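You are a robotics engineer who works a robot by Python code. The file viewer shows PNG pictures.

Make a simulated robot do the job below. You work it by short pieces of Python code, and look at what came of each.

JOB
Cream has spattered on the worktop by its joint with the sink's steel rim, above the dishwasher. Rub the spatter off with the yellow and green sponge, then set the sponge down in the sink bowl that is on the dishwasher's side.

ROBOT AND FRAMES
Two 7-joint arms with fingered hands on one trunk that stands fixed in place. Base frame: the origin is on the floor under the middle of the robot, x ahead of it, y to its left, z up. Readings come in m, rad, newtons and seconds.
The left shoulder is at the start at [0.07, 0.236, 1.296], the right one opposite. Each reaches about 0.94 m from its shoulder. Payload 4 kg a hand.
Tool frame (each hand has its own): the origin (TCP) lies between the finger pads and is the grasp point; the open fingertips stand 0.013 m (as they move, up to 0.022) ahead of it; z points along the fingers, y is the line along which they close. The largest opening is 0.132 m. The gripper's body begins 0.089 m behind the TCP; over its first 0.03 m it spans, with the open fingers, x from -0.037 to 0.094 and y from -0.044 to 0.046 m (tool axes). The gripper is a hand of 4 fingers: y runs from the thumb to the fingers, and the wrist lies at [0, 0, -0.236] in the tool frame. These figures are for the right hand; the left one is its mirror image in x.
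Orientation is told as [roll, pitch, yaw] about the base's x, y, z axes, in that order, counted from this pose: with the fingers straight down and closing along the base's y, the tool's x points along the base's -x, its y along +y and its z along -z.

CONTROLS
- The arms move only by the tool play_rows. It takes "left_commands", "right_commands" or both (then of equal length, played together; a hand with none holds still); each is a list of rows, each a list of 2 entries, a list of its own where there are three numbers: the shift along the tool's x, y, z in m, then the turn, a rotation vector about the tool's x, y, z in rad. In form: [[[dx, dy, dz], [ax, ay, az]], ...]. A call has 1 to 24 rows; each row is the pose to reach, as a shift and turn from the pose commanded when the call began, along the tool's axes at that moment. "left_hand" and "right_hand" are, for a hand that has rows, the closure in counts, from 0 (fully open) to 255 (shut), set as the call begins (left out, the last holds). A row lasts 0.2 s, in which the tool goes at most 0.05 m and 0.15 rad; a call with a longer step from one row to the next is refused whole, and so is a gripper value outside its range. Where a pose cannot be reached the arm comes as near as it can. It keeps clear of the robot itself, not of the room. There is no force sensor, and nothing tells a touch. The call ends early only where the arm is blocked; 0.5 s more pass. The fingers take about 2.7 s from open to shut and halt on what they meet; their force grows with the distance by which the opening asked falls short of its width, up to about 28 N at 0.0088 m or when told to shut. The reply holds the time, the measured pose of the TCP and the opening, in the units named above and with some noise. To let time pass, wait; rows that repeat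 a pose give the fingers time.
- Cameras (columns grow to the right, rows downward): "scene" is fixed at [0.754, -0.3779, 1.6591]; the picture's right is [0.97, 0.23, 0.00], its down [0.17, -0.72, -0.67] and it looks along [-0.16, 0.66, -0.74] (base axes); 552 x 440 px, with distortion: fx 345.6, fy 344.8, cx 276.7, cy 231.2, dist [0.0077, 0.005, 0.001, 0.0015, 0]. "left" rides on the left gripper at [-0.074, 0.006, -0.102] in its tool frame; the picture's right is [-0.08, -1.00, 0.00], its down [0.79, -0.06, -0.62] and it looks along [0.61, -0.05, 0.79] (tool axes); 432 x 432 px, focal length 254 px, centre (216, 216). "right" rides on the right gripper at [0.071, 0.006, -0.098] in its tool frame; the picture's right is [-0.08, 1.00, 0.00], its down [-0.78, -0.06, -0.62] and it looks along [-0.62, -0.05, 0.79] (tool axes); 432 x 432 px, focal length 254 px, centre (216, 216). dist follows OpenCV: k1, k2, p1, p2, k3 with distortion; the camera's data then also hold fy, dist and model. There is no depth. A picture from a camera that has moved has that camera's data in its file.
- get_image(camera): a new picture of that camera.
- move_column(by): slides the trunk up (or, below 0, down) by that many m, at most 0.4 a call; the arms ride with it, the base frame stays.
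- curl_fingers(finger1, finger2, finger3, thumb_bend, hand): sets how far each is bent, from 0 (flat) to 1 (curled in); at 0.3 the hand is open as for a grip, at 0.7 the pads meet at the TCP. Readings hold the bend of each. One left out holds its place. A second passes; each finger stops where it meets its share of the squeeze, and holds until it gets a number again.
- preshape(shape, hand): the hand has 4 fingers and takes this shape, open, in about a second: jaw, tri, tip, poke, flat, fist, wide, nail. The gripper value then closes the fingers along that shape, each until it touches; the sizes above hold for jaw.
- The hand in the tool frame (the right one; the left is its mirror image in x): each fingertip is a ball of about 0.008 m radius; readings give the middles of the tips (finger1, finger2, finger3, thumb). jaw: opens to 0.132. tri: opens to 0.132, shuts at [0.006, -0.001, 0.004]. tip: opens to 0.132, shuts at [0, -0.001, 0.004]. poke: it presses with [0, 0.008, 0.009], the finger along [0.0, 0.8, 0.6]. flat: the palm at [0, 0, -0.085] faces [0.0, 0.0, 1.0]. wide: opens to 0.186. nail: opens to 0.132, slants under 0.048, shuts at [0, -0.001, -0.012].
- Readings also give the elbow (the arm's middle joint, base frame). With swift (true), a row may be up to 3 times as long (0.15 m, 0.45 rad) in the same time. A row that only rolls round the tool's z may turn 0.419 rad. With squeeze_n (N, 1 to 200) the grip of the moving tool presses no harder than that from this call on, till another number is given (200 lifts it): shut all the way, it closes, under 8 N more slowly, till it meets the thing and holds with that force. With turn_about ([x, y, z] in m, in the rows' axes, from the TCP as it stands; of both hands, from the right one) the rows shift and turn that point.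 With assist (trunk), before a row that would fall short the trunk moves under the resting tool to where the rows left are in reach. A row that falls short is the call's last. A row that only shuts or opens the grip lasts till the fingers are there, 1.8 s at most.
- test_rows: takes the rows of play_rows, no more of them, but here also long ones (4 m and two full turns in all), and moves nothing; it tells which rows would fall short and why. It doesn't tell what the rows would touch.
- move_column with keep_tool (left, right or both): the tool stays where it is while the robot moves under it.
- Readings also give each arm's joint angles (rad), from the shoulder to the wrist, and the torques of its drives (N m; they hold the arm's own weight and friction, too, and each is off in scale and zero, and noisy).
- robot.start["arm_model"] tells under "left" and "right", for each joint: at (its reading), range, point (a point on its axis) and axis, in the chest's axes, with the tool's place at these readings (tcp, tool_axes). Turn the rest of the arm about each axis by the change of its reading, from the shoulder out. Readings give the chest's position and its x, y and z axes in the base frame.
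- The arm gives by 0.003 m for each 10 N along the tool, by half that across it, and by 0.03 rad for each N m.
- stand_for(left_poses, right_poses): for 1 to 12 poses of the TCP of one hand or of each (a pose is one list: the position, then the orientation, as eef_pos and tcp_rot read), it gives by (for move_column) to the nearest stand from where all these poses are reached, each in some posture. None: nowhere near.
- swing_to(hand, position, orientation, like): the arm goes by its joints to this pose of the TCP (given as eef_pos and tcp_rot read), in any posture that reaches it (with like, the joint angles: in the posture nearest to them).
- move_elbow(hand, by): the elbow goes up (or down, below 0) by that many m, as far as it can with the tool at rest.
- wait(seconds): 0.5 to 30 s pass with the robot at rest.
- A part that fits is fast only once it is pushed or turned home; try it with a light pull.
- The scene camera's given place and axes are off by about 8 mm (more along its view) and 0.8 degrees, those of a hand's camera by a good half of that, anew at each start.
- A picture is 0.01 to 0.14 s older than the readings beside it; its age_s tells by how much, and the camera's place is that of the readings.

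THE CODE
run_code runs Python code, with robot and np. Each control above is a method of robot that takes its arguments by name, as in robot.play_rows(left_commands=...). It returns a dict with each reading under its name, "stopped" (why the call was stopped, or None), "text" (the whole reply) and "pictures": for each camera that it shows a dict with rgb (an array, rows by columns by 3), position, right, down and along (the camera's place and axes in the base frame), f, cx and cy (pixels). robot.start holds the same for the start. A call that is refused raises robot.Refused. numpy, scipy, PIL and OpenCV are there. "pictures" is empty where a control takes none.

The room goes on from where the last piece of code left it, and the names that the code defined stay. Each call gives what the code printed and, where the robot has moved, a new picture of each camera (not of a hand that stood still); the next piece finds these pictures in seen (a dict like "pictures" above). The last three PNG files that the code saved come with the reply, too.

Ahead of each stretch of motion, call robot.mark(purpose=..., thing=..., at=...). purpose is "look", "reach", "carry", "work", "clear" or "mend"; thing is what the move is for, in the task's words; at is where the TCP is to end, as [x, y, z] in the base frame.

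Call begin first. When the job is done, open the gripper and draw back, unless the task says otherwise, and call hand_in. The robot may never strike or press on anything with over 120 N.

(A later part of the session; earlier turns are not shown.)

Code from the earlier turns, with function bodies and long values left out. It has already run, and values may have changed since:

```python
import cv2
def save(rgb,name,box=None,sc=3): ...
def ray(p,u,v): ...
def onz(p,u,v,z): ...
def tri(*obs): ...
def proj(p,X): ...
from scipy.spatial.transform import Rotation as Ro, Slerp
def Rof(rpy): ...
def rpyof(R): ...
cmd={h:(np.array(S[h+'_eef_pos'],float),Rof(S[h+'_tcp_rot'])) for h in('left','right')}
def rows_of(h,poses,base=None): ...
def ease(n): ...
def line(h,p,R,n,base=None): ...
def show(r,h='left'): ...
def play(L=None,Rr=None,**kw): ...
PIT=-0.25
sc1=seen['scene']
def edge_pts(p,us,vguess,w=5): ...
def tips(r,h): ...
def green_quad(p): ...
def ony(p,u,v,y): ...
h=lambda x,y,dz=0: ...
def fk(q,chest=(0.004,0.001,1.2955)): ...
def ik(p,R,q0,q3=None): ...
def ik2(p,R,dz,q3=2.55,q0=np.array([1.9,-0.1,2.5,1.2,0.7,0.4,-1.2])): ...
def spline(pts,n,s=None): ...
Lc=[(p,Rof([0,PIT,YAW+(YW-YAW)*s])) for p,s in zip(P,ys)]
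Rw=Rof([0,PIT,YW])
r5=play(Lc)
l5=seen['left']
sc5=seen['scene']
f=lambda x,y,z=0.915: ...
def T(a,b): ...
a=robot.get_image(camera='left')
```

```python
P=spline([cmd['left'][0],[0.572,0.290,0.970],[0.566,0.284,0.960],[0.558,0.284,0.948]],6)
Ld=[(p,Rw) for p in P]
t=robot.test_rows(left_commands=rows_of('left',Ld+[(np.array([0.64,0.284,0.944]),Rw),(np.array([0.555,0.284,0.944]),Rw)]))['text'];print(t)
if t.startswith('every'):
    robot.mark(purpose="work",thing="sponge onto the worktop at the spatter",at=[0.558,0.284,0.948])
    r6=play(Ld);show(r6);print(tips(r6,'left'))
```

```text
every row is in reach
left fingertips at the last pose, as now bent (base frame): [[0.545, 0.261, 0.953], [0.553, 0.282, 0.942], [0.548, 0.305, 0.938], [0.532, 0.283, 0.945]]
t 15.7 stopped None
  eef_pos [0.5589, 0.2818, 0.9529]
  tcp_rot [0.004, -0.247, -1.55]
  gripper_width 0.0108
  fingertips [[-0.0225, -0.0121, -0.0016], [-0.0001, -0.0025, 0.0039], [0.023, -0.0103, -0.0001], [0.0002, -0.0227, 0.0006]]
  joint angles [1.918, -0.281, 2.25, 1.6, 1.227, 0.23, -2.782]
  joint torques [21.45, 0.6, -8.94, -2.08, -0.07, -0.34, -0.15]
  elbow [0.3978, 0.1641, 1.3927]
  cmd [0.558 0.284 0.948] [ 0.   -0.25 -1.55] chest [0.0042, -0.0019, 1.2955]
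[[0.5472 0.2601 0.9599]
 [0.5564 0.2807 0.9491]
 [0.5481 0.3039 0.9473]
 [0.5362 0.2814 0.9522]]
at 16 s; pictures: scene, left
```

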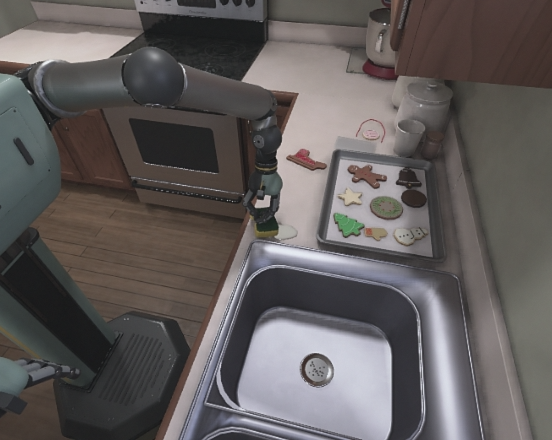

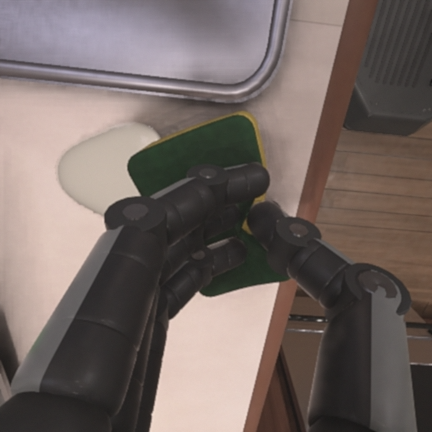

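```python
l6=seen['left'];sc6=seen['scene']
save(l6['rgb'],'a.png',(40,60,340,330),3.6)
save(sc6['rgb'],'b.png',(235,185,315,255),12)
f=lambda x,y,z=0.915:onz(l6,x,y,z)[:2]
print('sponge',[f(*q,0.945) for q in[(128,160),(248,112),(285,280),(205,296)]])
print('spatter',[f(*q) for q in[(58,175),(70,150),(100,132),(130,122),(155,129),(100,213)]])
print('rim',[f(*q) for q in[(2,77),(130,92),(230,102)]],'edge',f(350,2),f(242,430))
def force(r,rfree):
    q=np.array(r['left_joint angles']);p,R,pts,ax=fk(q)
    J=np.array([np.cross(ax[i],p-pts[i]) for i in range(7)])
    dt=np.array(r['left_joint torques'])-np.array(rfree['left_joint torques'])
    return -np.linalg.lstsq(J,dt,rcond=None)[0]
print(force(r6,r5))
```

```text
sponge [array([0.6034, 0.2663]), array([0.5486, 0.2392]), array([0.5122, 0.3302]), array([0.5594, 0.3466])]
spatter [array([0.6556, 0.2867]), array([0.6464, 0.2706]), array([0.628 , 0.2586]), array([0.6107, 0.2515]), array([0.5966, 0.2539]), array([0.6323, 0.31  ])]
rim [array([0.6769, 0.2355]), array([0.6101, 0.236 ]), array([0.5554, 0.2356])] edge [0.5026 0.1857] [0.5041 0.5503]
[-0.36   -1.8614  6.5108]
at 16 s; pictures: a.png, b.png
```

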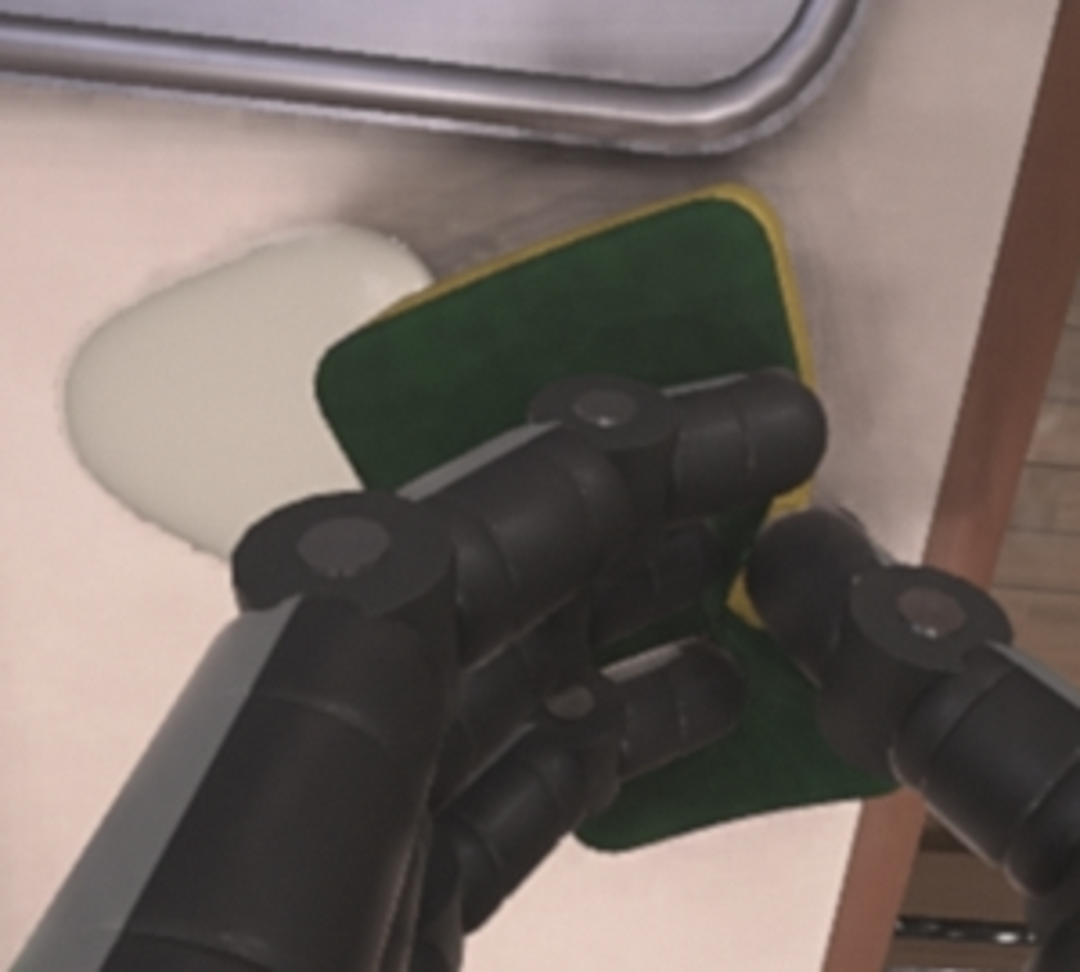

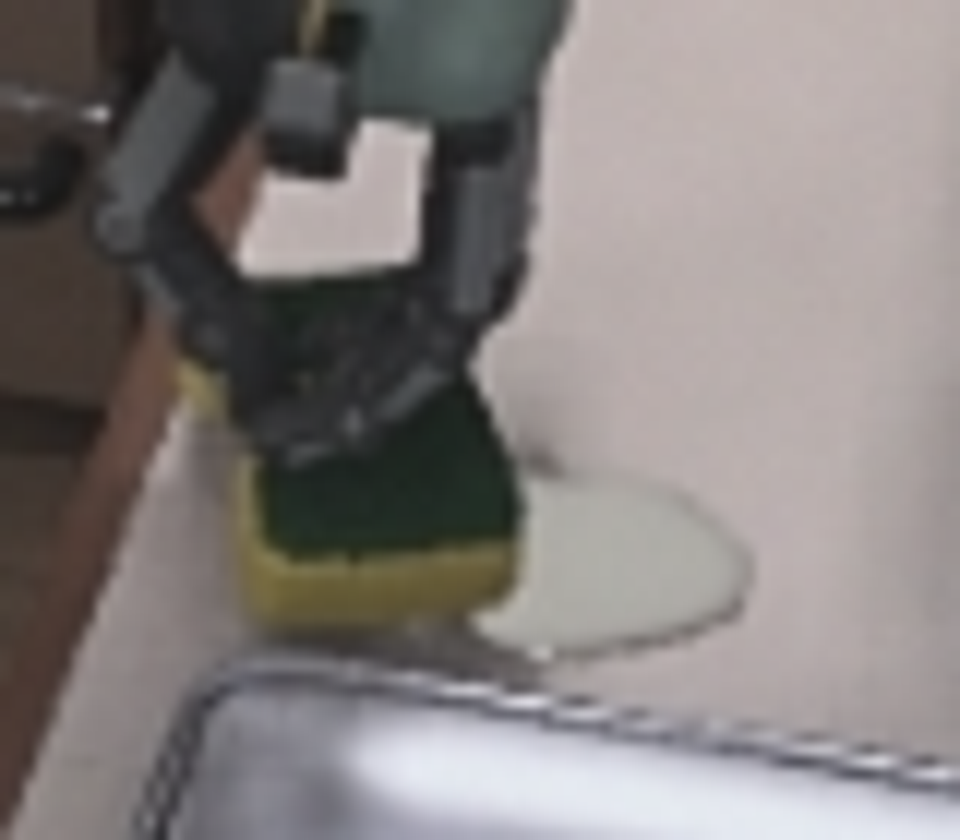

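```python
def strokes(wps,n=4,R=None):
    out=[];p0=cmd['left'][0];Ra=cmd['left'][1]
    for w in wps:
        Rb=Rof([0,PIT,w[3]]) if len(w)>3 else Ra
        p=np.array(w[:3],float);rv=Ro.from_matrix(Ra.T@Rb).as_rotvec()
        for k in range(1,n+1):
            s=(1-np.cos(np.pi*k/n))/2;out.append((p0+(p-p0)*s,Ra@Ro.from_rotvec(rv*s).as_matrix()))
        p0=p;Ra=Rb
    return out
Ls=strokes([[0.643,0.283,0.9445,-1.62],[0.556,0.283,0.9445,-1.62]],5)
t=robot.test_rows(left_commands=rows_of('left',Ls))['text'];print(t)
if t.startswith('every'):
    robot.mark(purpose="work",thing="rub the cream spatter off with the sponge",at=[0.556,0.283,0.9445])
    r7=play(Ls);show(r7);print(force(r7,r5))
```

```text
every row is in reach
left fingertips at the last pose, as now bent (base frame): [[0.543, 0.261, 0.953], [0.553, 0.282, 0.943], [0.548, 0.305, 0.941], [0.533, 0.283, 0.946]]
t 18.4 stopped None
  eef_pos [0.5581, 0.2826, 0.9479]
  tcp_rot [0.007, -0.247, -1.62]
  gripper_width 0.0104
  fingertips [[-0.0226, -0.0119, -0.0024], [-0.0004, -0.002, 0.0034], [0.023, -0.0103, -0.0001], [-0.0002, -0.0226, 0.0018]]
  joint angles [1.901, -0.283, 2.234, 1.58, 1.244, 0.234, -2.836]
  joint torques [20.76, 0.48, -7.58, -0.84, 0.94, 0.45, -0.07]
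  elbow [0.3968, 0.1618, 1.3883]
  cmd [0.556  0.283  0.9445] [ 0.   -0.25 -1.62] chest [0.0045, -0.003, 1.2952]
[3.9098 0.0829 5.2445]
at 18 s; pictures: scene, left
```

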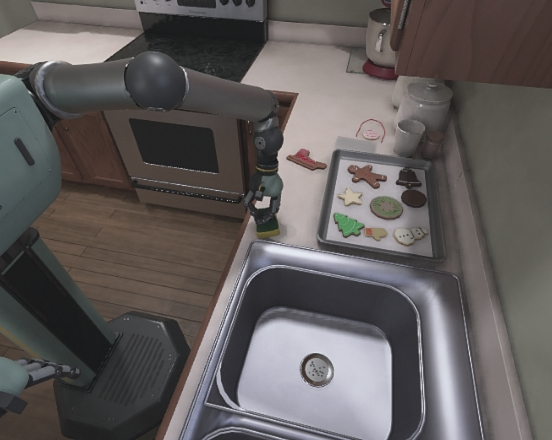

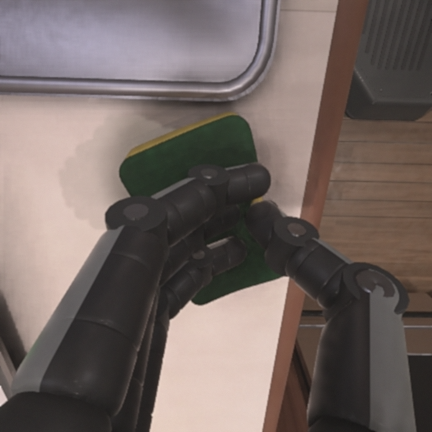

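```python
l7=seen['left'];sc7=seen['scene']
def stretch(rgb,name,box,sc,lo_=None,hi_=None):
    a=np.asarray(rgb).astype(float)[box[1]:box[3],box[0]:box[2]]
    a=np.clip((a-lo_)/(hi_-lo_),0,1)*255;save(a,name,None,sc)
stretch(l7['rgb'],'a.png',(0,70,230,300),4.5,90,220)
stretch(sc7['rgb'],'b.png',(235,195,325,260),11,100,210)
save(l7['rgb'],'c.png',(0,60,320,330),3.3)
```

```text
at 18 s; pictures: a.png, b.png, c.png
```

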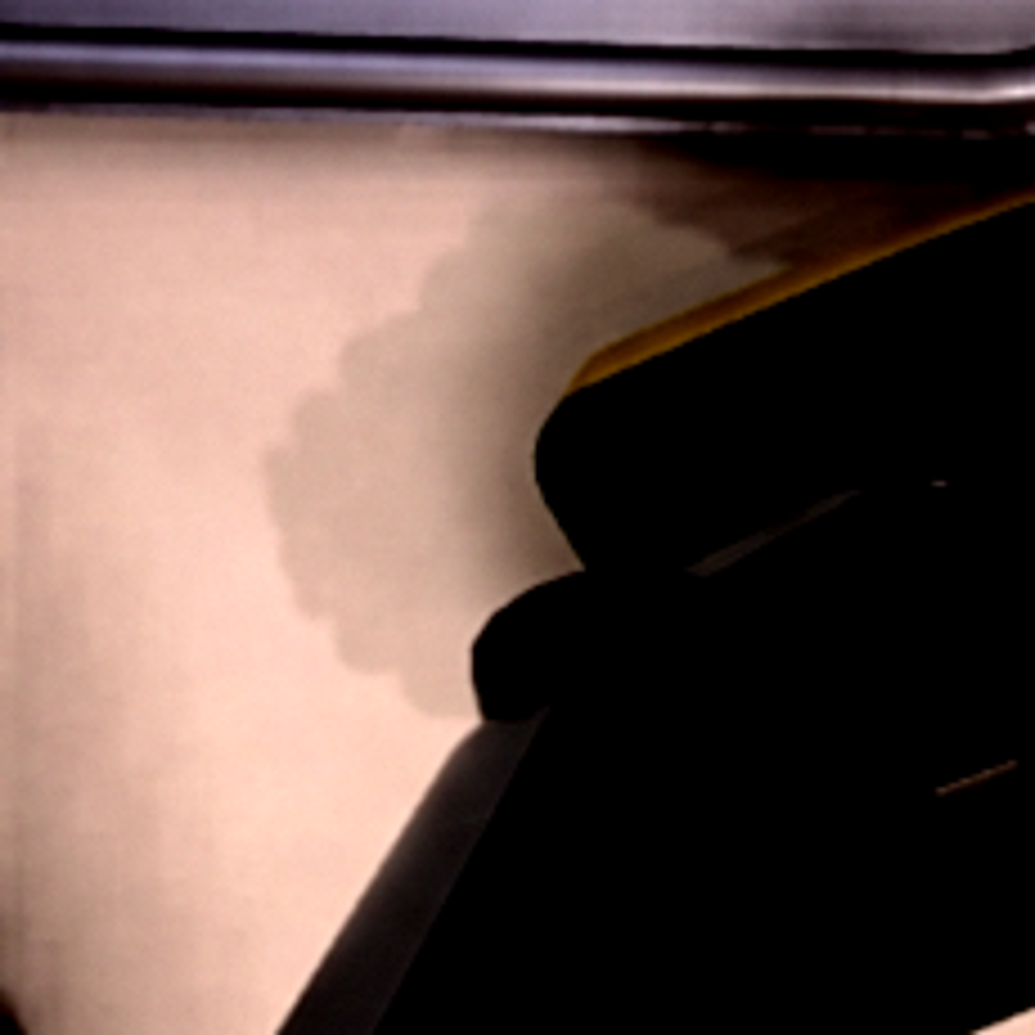

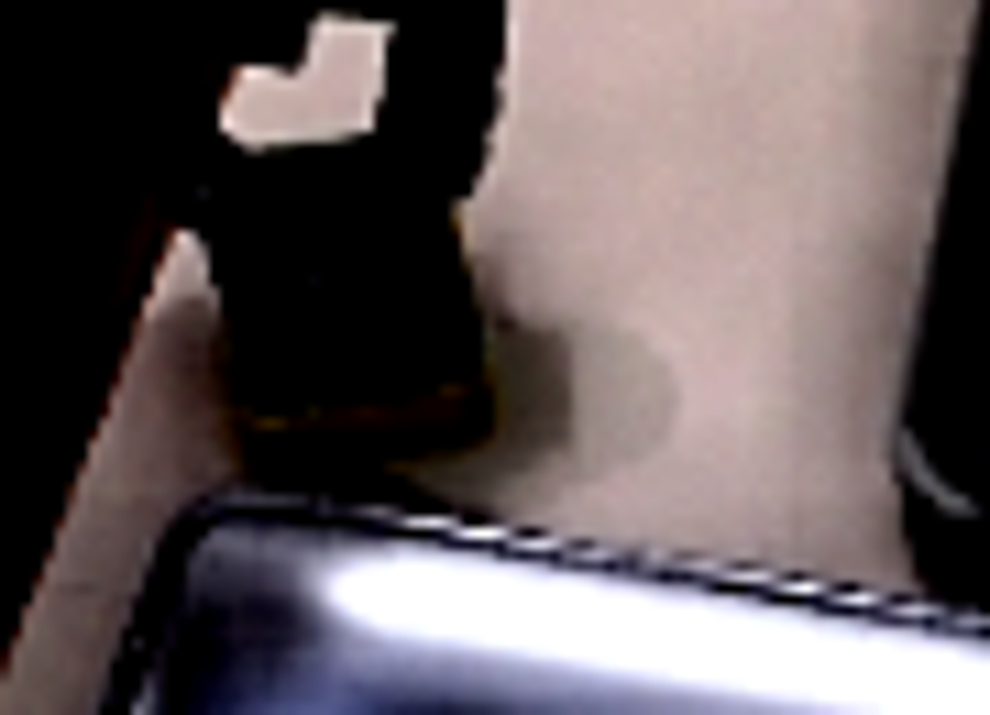

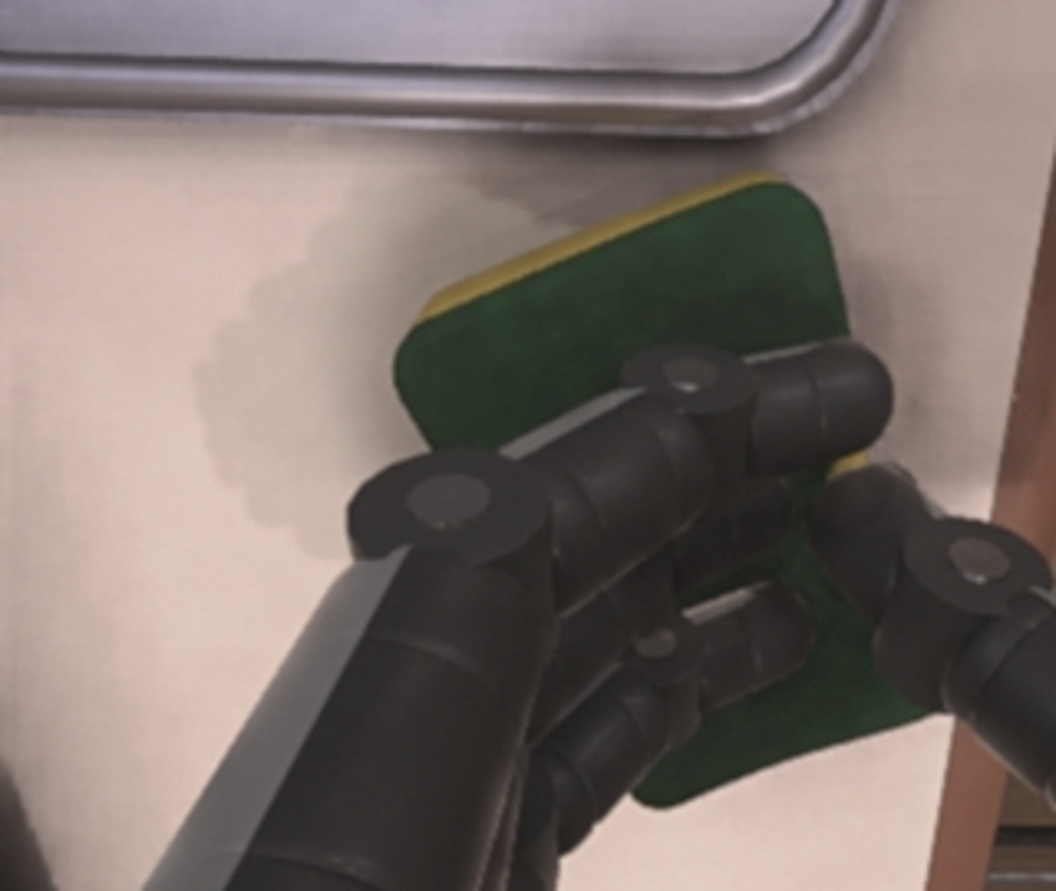

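```python
print([onz(l7,x/4.5,70+y/4.5,0.915)[:2] for x,y in[(265,465),(480,200),(600,195),(780,265),(430,712)]],onz(l7,130,99,0.915),[onz(l7,*q,0.945)[:2] for q in[(119,170),(243,114),(286,277),(195,304)]])
Ls=strokes([[0.645,0.278,0.943,-1.68],[0.560,0.277,0.943],[0.645,0.277,0.943],[0.560,0.277,0.943],[0.645,0.277,0.943],[0.558,0.278,0.943]],4)
t=robot.test_rows(left_commands=rows_of('left',Ls))['text'];print(t)
if t.startswith('every'):
    robot.mark(purpose="work",thing="rub the cream spatter off with the sponge",at=[0.558,0.278,0.943])
    r8=play(Ls);show(r8);print(force(r8,r5))
```

```text
[array([0.6531, 0.2766]), array([0.6198, 0.2429]), array([0.6051, 0.2419]), array([0.5835, 0.2494]), array([0.6373, 0.3132])] [0.6061 0.2348 0.915 ] [array([0.6059, 0.2661]), array([0.5482, 0.2396]), array([0.5167, 0.3273]), array([0.57  , 0.3487])]
every row is in reach
left fingertips at the last pose, as now bent (base frame): [[0.543, 0.257, 0.953], [0.555, 0.277, 0.942], [0.551, 0.301, 0.94], [0.537, 0.279, 0.944]]
t 23.7 stopped None
  eef_pos [0.561, 0.2777, 0.9479]
  tcp_rot [0.007, -0.244, -1.685]
  gripper_width 0.0104
  fingertips [[-0.023, -0.0114, -0.0013], [-0.0004, -0.002, 0.0034], [0.023, -0.0103, -0.0001], [-0.0002, -0.0226, 0.0018]]
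  joint angles [1.88, -0.293, 2.224, 1.555, 1.258, 0.232, -2.868]
  joint torques [19.71, 1.42, -7.26, -0.92, 0.88, 0.53, 0.05]
  elbow [0.4007, 0.1589, 1.3843]
  cmd [0.558 0.278 0.943] [ 0.   -0.25 -1.68] chest [0.0037, -0.0019, 1.2984]
[ 3.6453 -0.7308  7.5591]
at 24 s; pictures: scene, left
```

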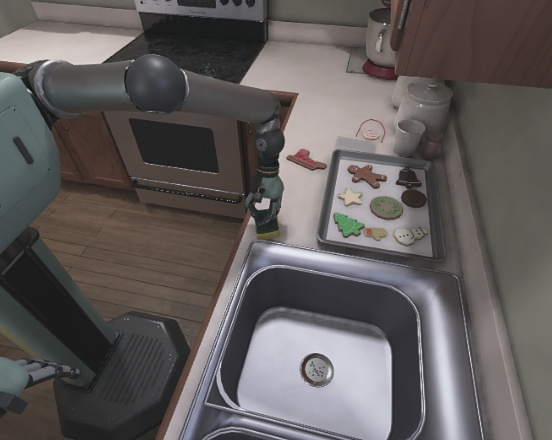

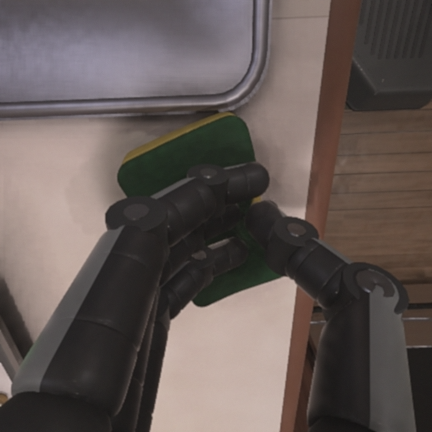

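```python
l8=seen['left'];sc8=seen['scene']
def topview(p,x0=0.50,x1=0.72,y0=0.21,y1=0.38,s=4500):
    xs=np.arange(x0,x1,1/s);ys=np.arange(y1,y0,-1/s);X,Y=np.meshgrid(xs,ys)
    D=np.stack([X,Y,np.full_like(X,0.915)],-1)-p['position']
    z=D@p['along'];u=p['cx']+p['f']*(D@p['right'])/z;v=p['cy']+p['f']*(D@p['down'])/z
    return cv2.remap(np.asarray(p['rgb']).astype(np.float32),u.astype(np.float32),v.astype(np.float32),cv2.INTER_CUBIC)
def chroma(a,lo_=0.0,hi_=0.2):
    a=cv2.GaussianBlur(a,(0,0),3)
    c=(a[:,:,0]-a[:,:,1])/(a[:,:,1]+1);return np.clip((c-lo_)/(hi_-lo_),0,1)*255
stretch(l8['rgb'],'a.png',(0,70,230,300),4.5,90,220)
save(np.vstack([chroma(topview(p),0.03,0.18) for p in(l6,l7,l8)]),'b.png',None,0.55)
stretch(sc8['rgb'],'c.png',(235,195,325,260),11,100,210)
for p in(l6,l7,l8):
    out=[]
    for X in([0.668,0.28],[0.645,0.28],[0.635,0.28],[0.635,0.30],[0.63,0.262],[0.612,0.249],[0.64,0.247],[0.655,0.31]):
        u,v=np.round(proj(p,X+[0.915])).astype(int);c=np.asarray(p['rgb'])[v-2:v+3,u-2:u+3].reshape(-1,3).mean(0);out.append(round((c[0]-c[1])/c[1],3))
    print(out)
```

```text
[np.float64(0.119), np.float64(0.081), np.float64(0.08), np.float64(0.078), np.float64(0.08), np.float64(0.125), np.float64(0.132), np.float64(0.116)]
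[np.float64(0.123), np.float64(0.121), np.float64(0.115), np.float64(0.12), np.float64(0.114), np.float64(0.111), np.float64(0.128), np.float64(0.118)]
[np.float64(0.122), np.float64(0.125), np.float64(0.119), np.float64(0.12), np.float64(0.115), np.float64(0.119), np.float64(0.134), np.float64(0.119)]
at 24 s; pictures: a.png, b.png, c.png
```

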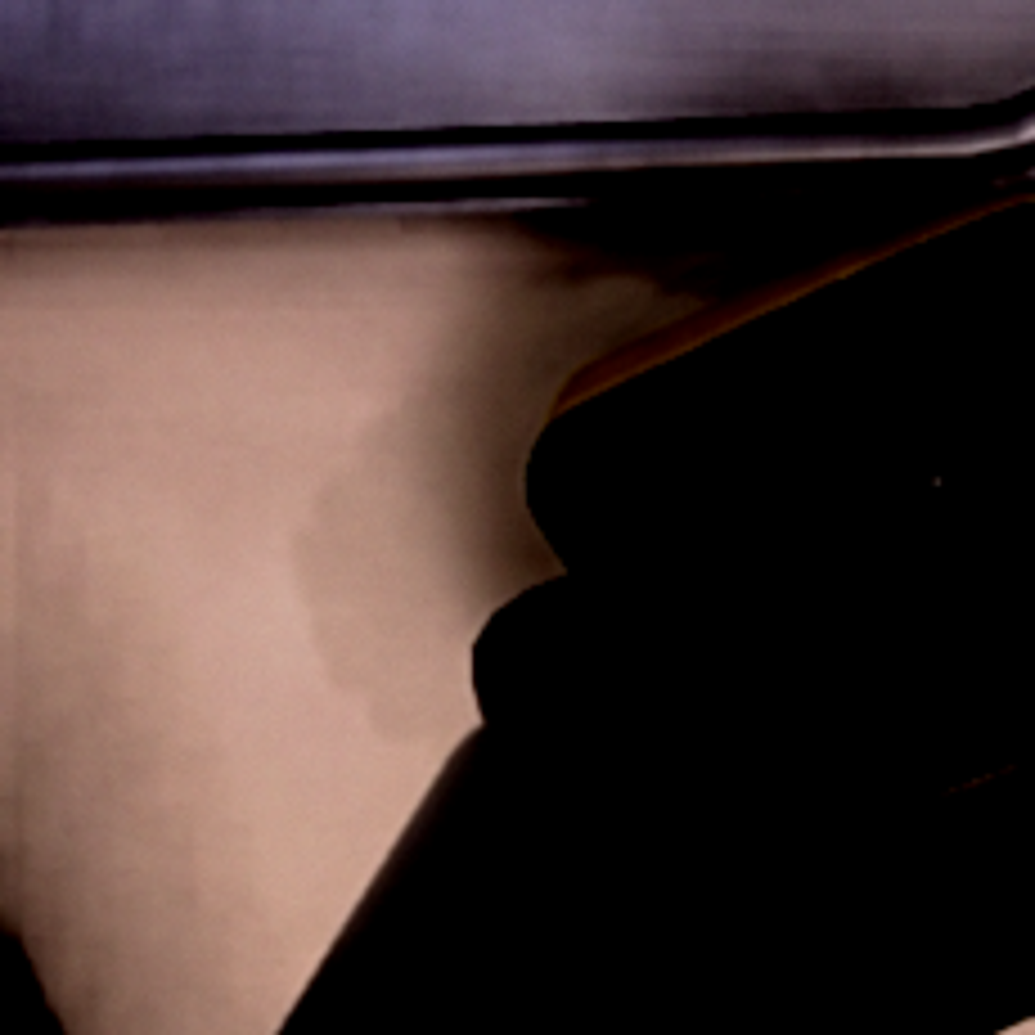

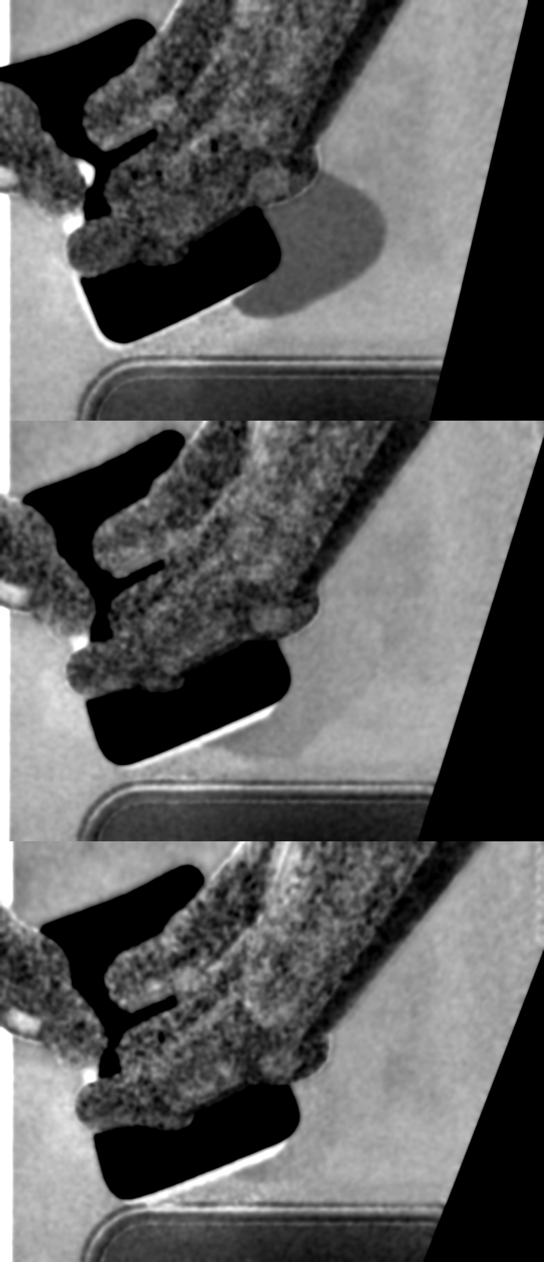

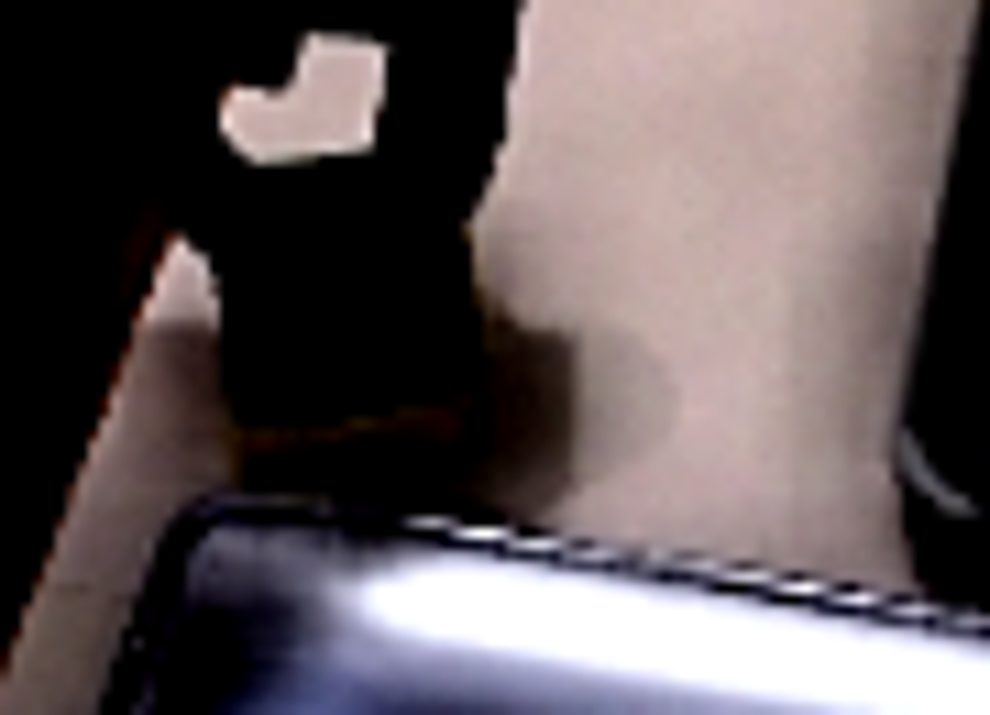

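```python
def prof(p,y=(0.275,0.29)):
    a=topview(p,0.62,0.68,y[0],y[1],1000).mean(0);return a
for p in(l6,l7,l8):
    a=prof(p);print(np.round(a[20:46:2,0]/a[42,0],3))
def avg(cam,n=6):
    ps=[robot.get_image(camera=cam)['pictures'][cam] for _ in range(n)]
    p=dict(ps[-1]);p['rgb']=np.mean([np.asarray(q['rgb'],float) for q in ps],0);return p
s8=avg('scene')
def ratio(p,ref,name,box=(245,205,320,255),sc=13,rng_=0.12):
    a=np.asarray(p['rgb'],float).mean(2);b=np.asarray(ref['rgb'],float).mean(2)
    k=np.median((a/b)[170:200,290:315]);r=(a/b/k)[box[1]:box[3],box[0]:box[2]]
    save(np.clip((r-1)/rng_*127+127,0,255),name,None,sc)
ratio(sc7,sc1,'a.png');ratio(s8,sc1,'b.png')
for p in(sc1,sc7,s8):
    a=np.asarray(p['rgb'],float);print(np.round(a[229:234,286:304,0].mean(0)/a[229:234,300:304,0].mean(),3))
```

```text
[0.89  0.887 0.884 0.879 0.87  0.859 0.836 0.83  0.917 1.001 1.003 1.
 1.002]
[0.926 0.928 0.929 0.93  0.936 0.934 0.935 0.973 1.002 1.004 1.002 1.
 0.997]
[0.928 0.94  0.943 0.95  0.955 0.959 0.962 0.966 0.997 1.005 1.005 1.
 0.997]
[0.951 0.95  0.95  0.945 0.94  0.94  0.938 0.934 0.919 0.9   0.878 0.891
 0.994 0.998 0.996 1.005 1.006 0.994]
[0.729 0.842 0.884 0.896 0.906 0.911 0.922 0.93  0.933 0.933 0.964 1.003
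 1.005 1.004 1.003 1.002 1.004 0.992]
[0.651 0.751 0.832 0.857 0.878 0.897 0.915 0.93  0.939 0.944 0.969 1.001
 1.002 1.002 1.002 1.002 1.003 0.993]
at 24 s; pictures: a.png, b.png
```

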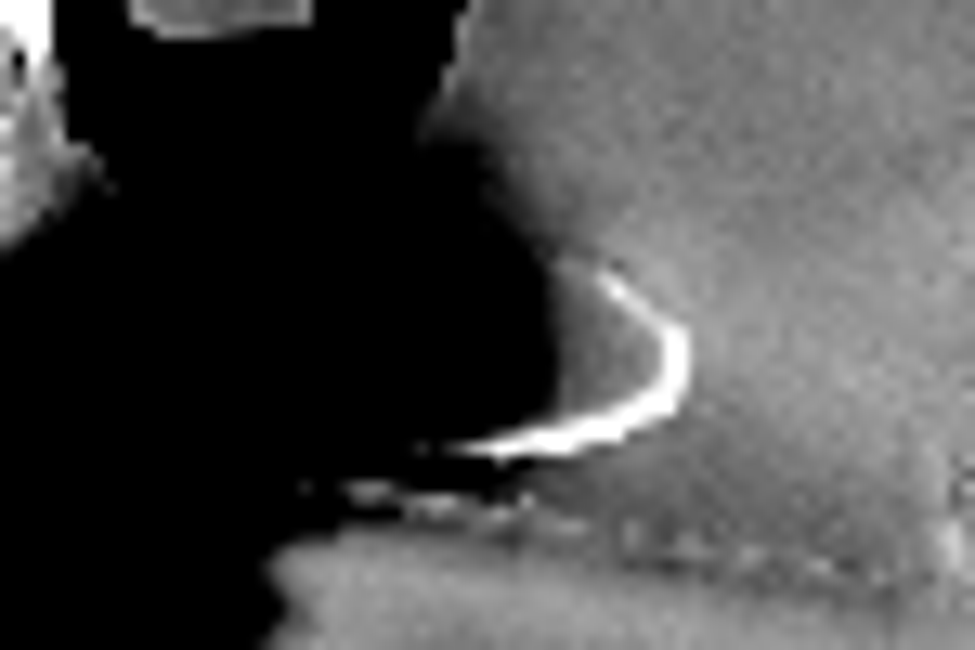

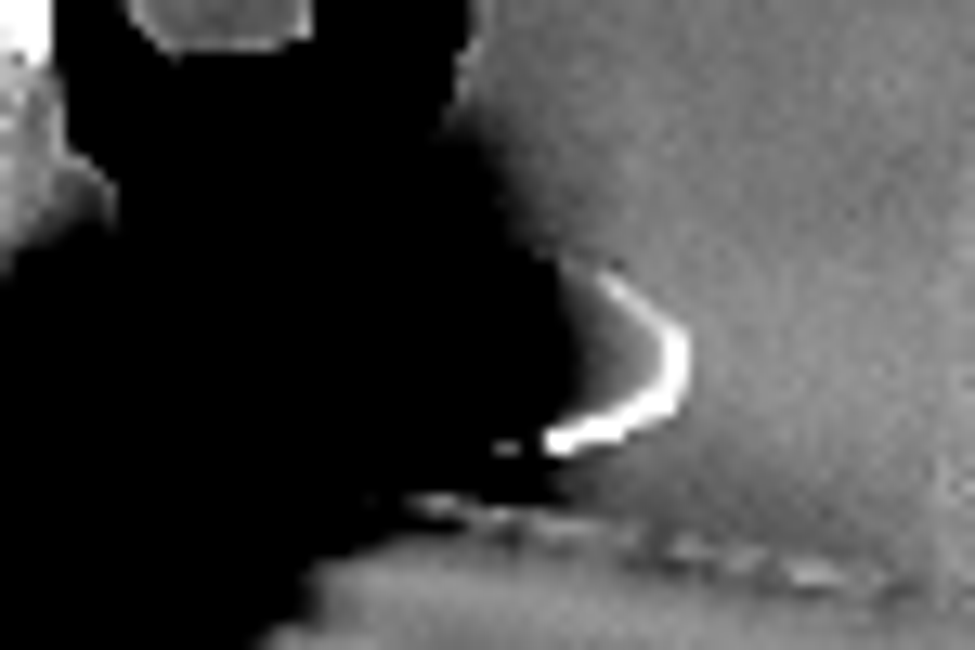

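```python
z=0.938
Ls=strokes([[0.649,0.277,z],[0.562,0.276,z],[0.649,0.276,z],[0.562,0.276,z],[0.649,0.276,z],[0.558,0.277,z]],4)
t=robot.test_rows(left_commands=rows_of('left',Ls))['text'];print(t)
if t.startswith('every'):
    robot.mark(purpose="work",thing="rub the cream spatter off with the sponge",at=[0.558,0.277,z])
    r9=play(Ls);show(r9);print(force(r9,r5))
    l9=avg('left');s9=avg('scene')
    stretch(l9['rgb'],'a.png',(0,70,230,300),4.5,60,200)
    stretch(s9['rgb'],'c.png',(235,195,325,260),11,80,210)
    a=prof(l9);print(np.round(a[20:46:2,0]/a[42,0],3))
```

```text
every row is in reach
left fingertips at the last pose, as now bent (base frame): [[0.544, 0.256, 0.947], [0.555, 0.276, 0.937], [0.551, 0.3, 0.935], [0.537, 0.278, 0.939]]
t 28.9 stopped None
  eef_pos [0.5615, 0.2767, 0.9447]
  tcp_rot [0.015, -0.242, -1.684]
  gripper_width 0.0094
  fingertips [[-0.023, -0.0114, -0.0013], [0.0008, -0.0021, 0.0039], [0.023, -0.0103, -0.0001], [0.0004, -0.0209, 0.001]]
  joint angles [1.874, -0.298, 2.22, 1.552, 1.258, 0.223, -2.864]
  joint torques [16.59, 1.4, -6.07, 0.31, 0.88, 1.1, 0.09]
  elbow [0.4037, 0.1564, 1.3805]
  cmd [0.558 0.277 0.938] [ 0.   -0.25 -1.68] chest [0.0037, -0.0017, 1.2964]
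[ 5.8686 -0.4576 12.2968]
[0.954 0.957 0.959 0.963 0.97  0.976 0.979 0.995 1.006 1.006 1.004 1.
 0.997]
at 29 s; pictures: scene, left, a.png, c.png
```

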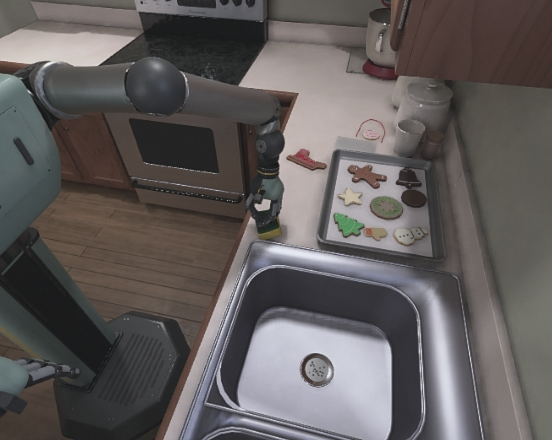

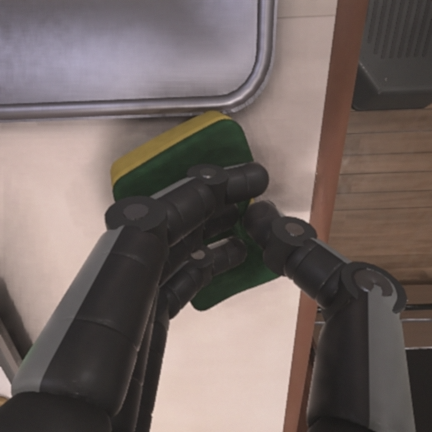

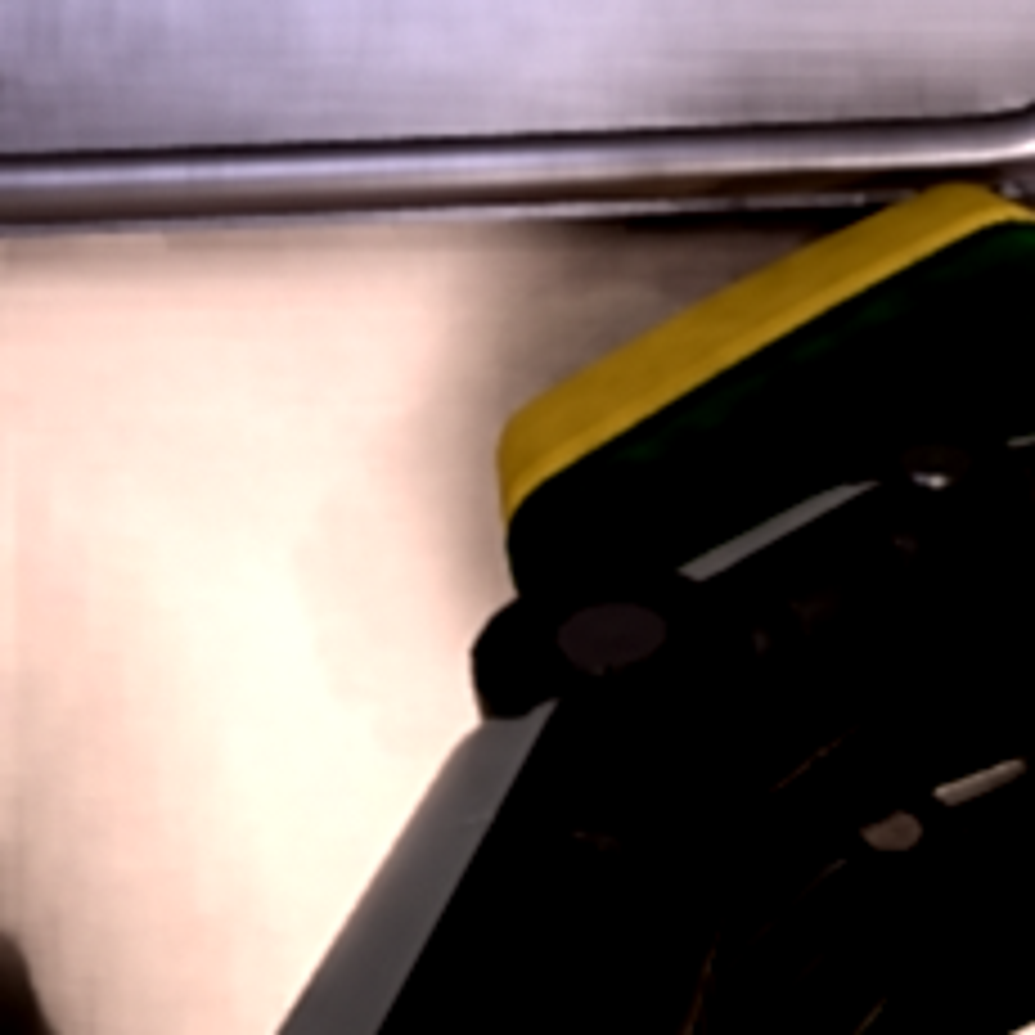

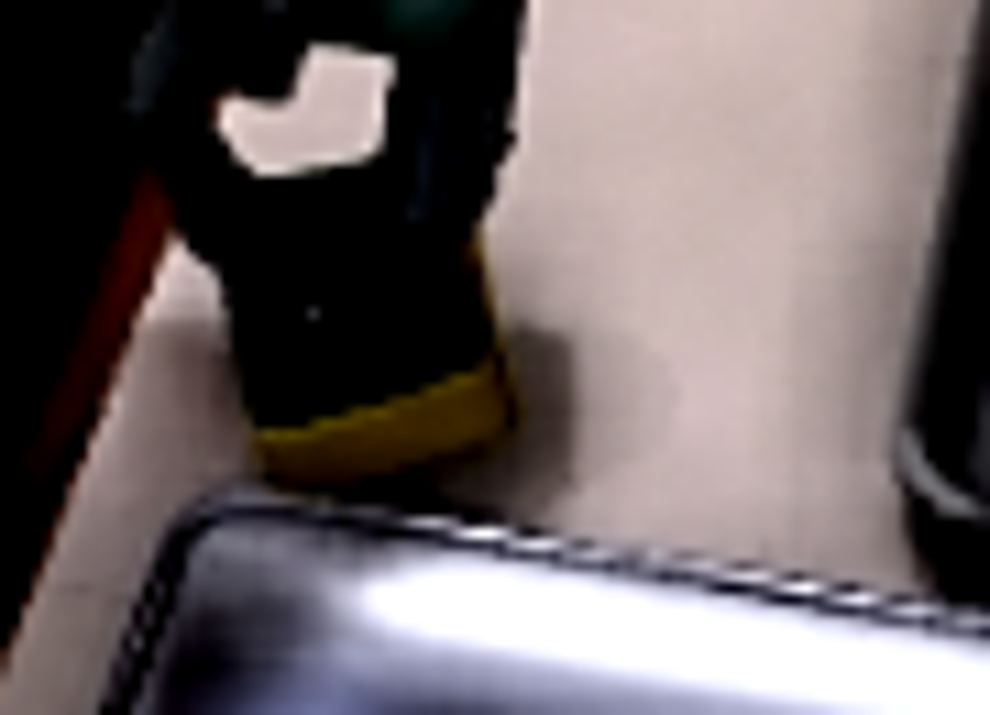

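```python
def hp(p,g=12,**k):
    a=np.log(topview(p,**k).mean(2).clip(1));a=cv2.GaussianBlur(a,(0,0),2)
    from scipy.ndimage import median_filter
    b=cv2.resize(median_filter(cv2.resize(a,None,fx=.25,fy=.25,interpolation=cv2.INTER_AREA),17),a.shape[::-1],interpolation=cv2.INTER_CUBIC)
    return np.clip((a-b)*g*127+127,0,255)
kw=dict(x0=0.55,x1=0.69,y0=0.225,y1=0.325,s=4000)
save(np.vstack([np.hstack([hp(p,25,**kw),np.clip((topview(p,**kw).mean(2)-60)*1.7,0,255)]) for p in(l7,l8,l9)]),'a.png',None,1)
for pit in(-0.15,-0.1):
    ps=[(np.array(p),Rof([0,pit,-1.68])) for p in([0.65,0.272,0.94],[0.57,0.272,0.94],[0.65,0.265,0.94],[0.575,0.265,0.94])]
    print(pit,robot.test_rows(left_commands=rows_of('left',ps))['text'])
```

```text
-0.15 every row is in reach
left fingertips at the last pose, as now bent (base frame): [[0.561, 0.243, 0.947], [0.573, 0.264, 0.938], [0.568, 0.288, 0.939], [0.555, 0.266, 0.941]]
-0.1 every row is in reach
left fingertips at the last pose, as now bent (base frame): [[0.561, 0.243, 0.946], [0.573, 0.264, 0.938], [0.568, 0.288, 0.94], [0.555, 0.266, 0.941]]
at 29 s; pictures: scene, a.png
```

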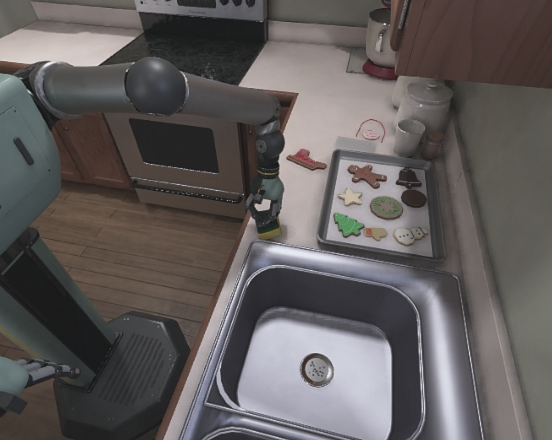

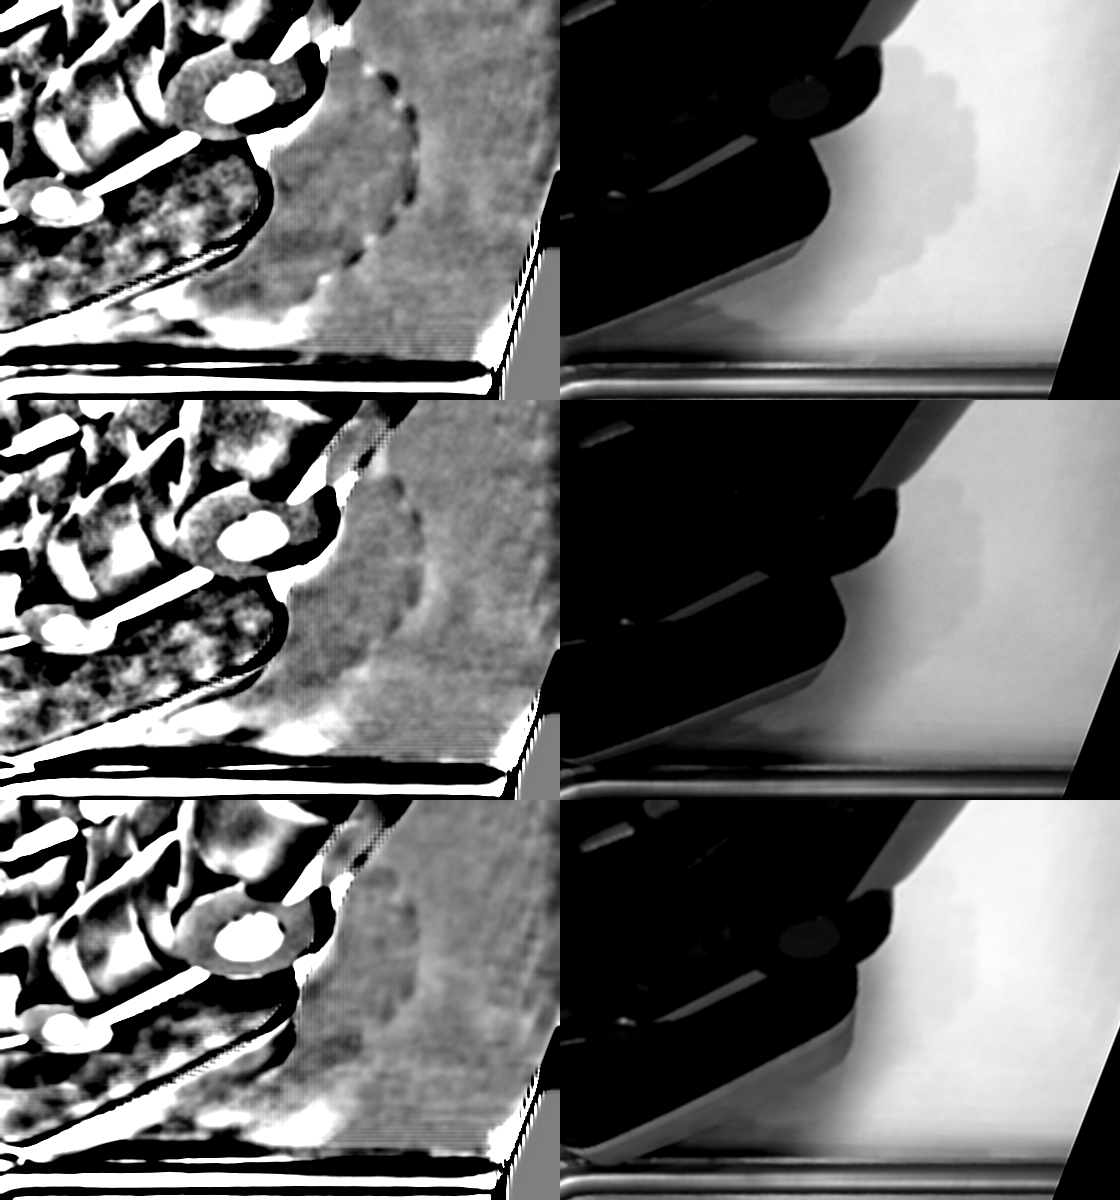

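```python
z=0.939;PIT=-0.14
Ls=strokes([[0.651,0.276,z,-1.68],[0.568,0.275,z],[0.651,0.275,z],[0.568,0.275,z],[0.651,0.276,z]],4)
t=robot.test_rows(left_commands=rows_of('left',Ls))['text'];print(t)
if t.startswith('every'):
    robot.mark(purpose="work",thing="rub the cream spatter off with the sponge",at=[0.651,0.276,z])
    r10=play(Ls);show(r10);print(force(r10,r5))
    l10=avg('left');s10=avg('scene')
    stretch(l10['rgb'],'a.png',(130,60,432,330),3.5,70,230)
    stretch(s10['rgb'],'c.png',(235,195,325,260),11,80,210)
```

```text
every row is in reach
left fingertips at the last pose, as now bent (base frame): [[0.637, 0.254, 0.946], [0.649, 0.275, 0.937], [0.644, 0.299, 0.938], [0.631, 0.278, 0.94]]
t 33.4 stopped None
  eef_pos [0.6488, 0.2754, 0.9453]
  tcp_rot [0.0, -0.14, -1.682]
  gripper_width 0.01
  fingertips [[-0.0226, -0.0132, -0.002], [0.0004, -0.0038, 0.0032], [0.0233, -0.0126, -0.0019], [0.0005, -0.022, 0.0007]]
  joint angles [1.798, -0.197, 2.26, 1.1, 1.208, 0.407, -2.571]
  joint torques [23.34, 0.19, -5.9, -3.68, -0.72, -1.18, -0.22]
  elbow [0.4105, 0.1906, 1.3546]
  cmd [0.651 0.276 0.939] [ 0.   -0.14 -1.68] chest [0.0021, -0.0015, 1.2941]
[-6.0434  1.7117  6.8494]
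at 33 s; pictures: scene, left, a.png, c.png
```

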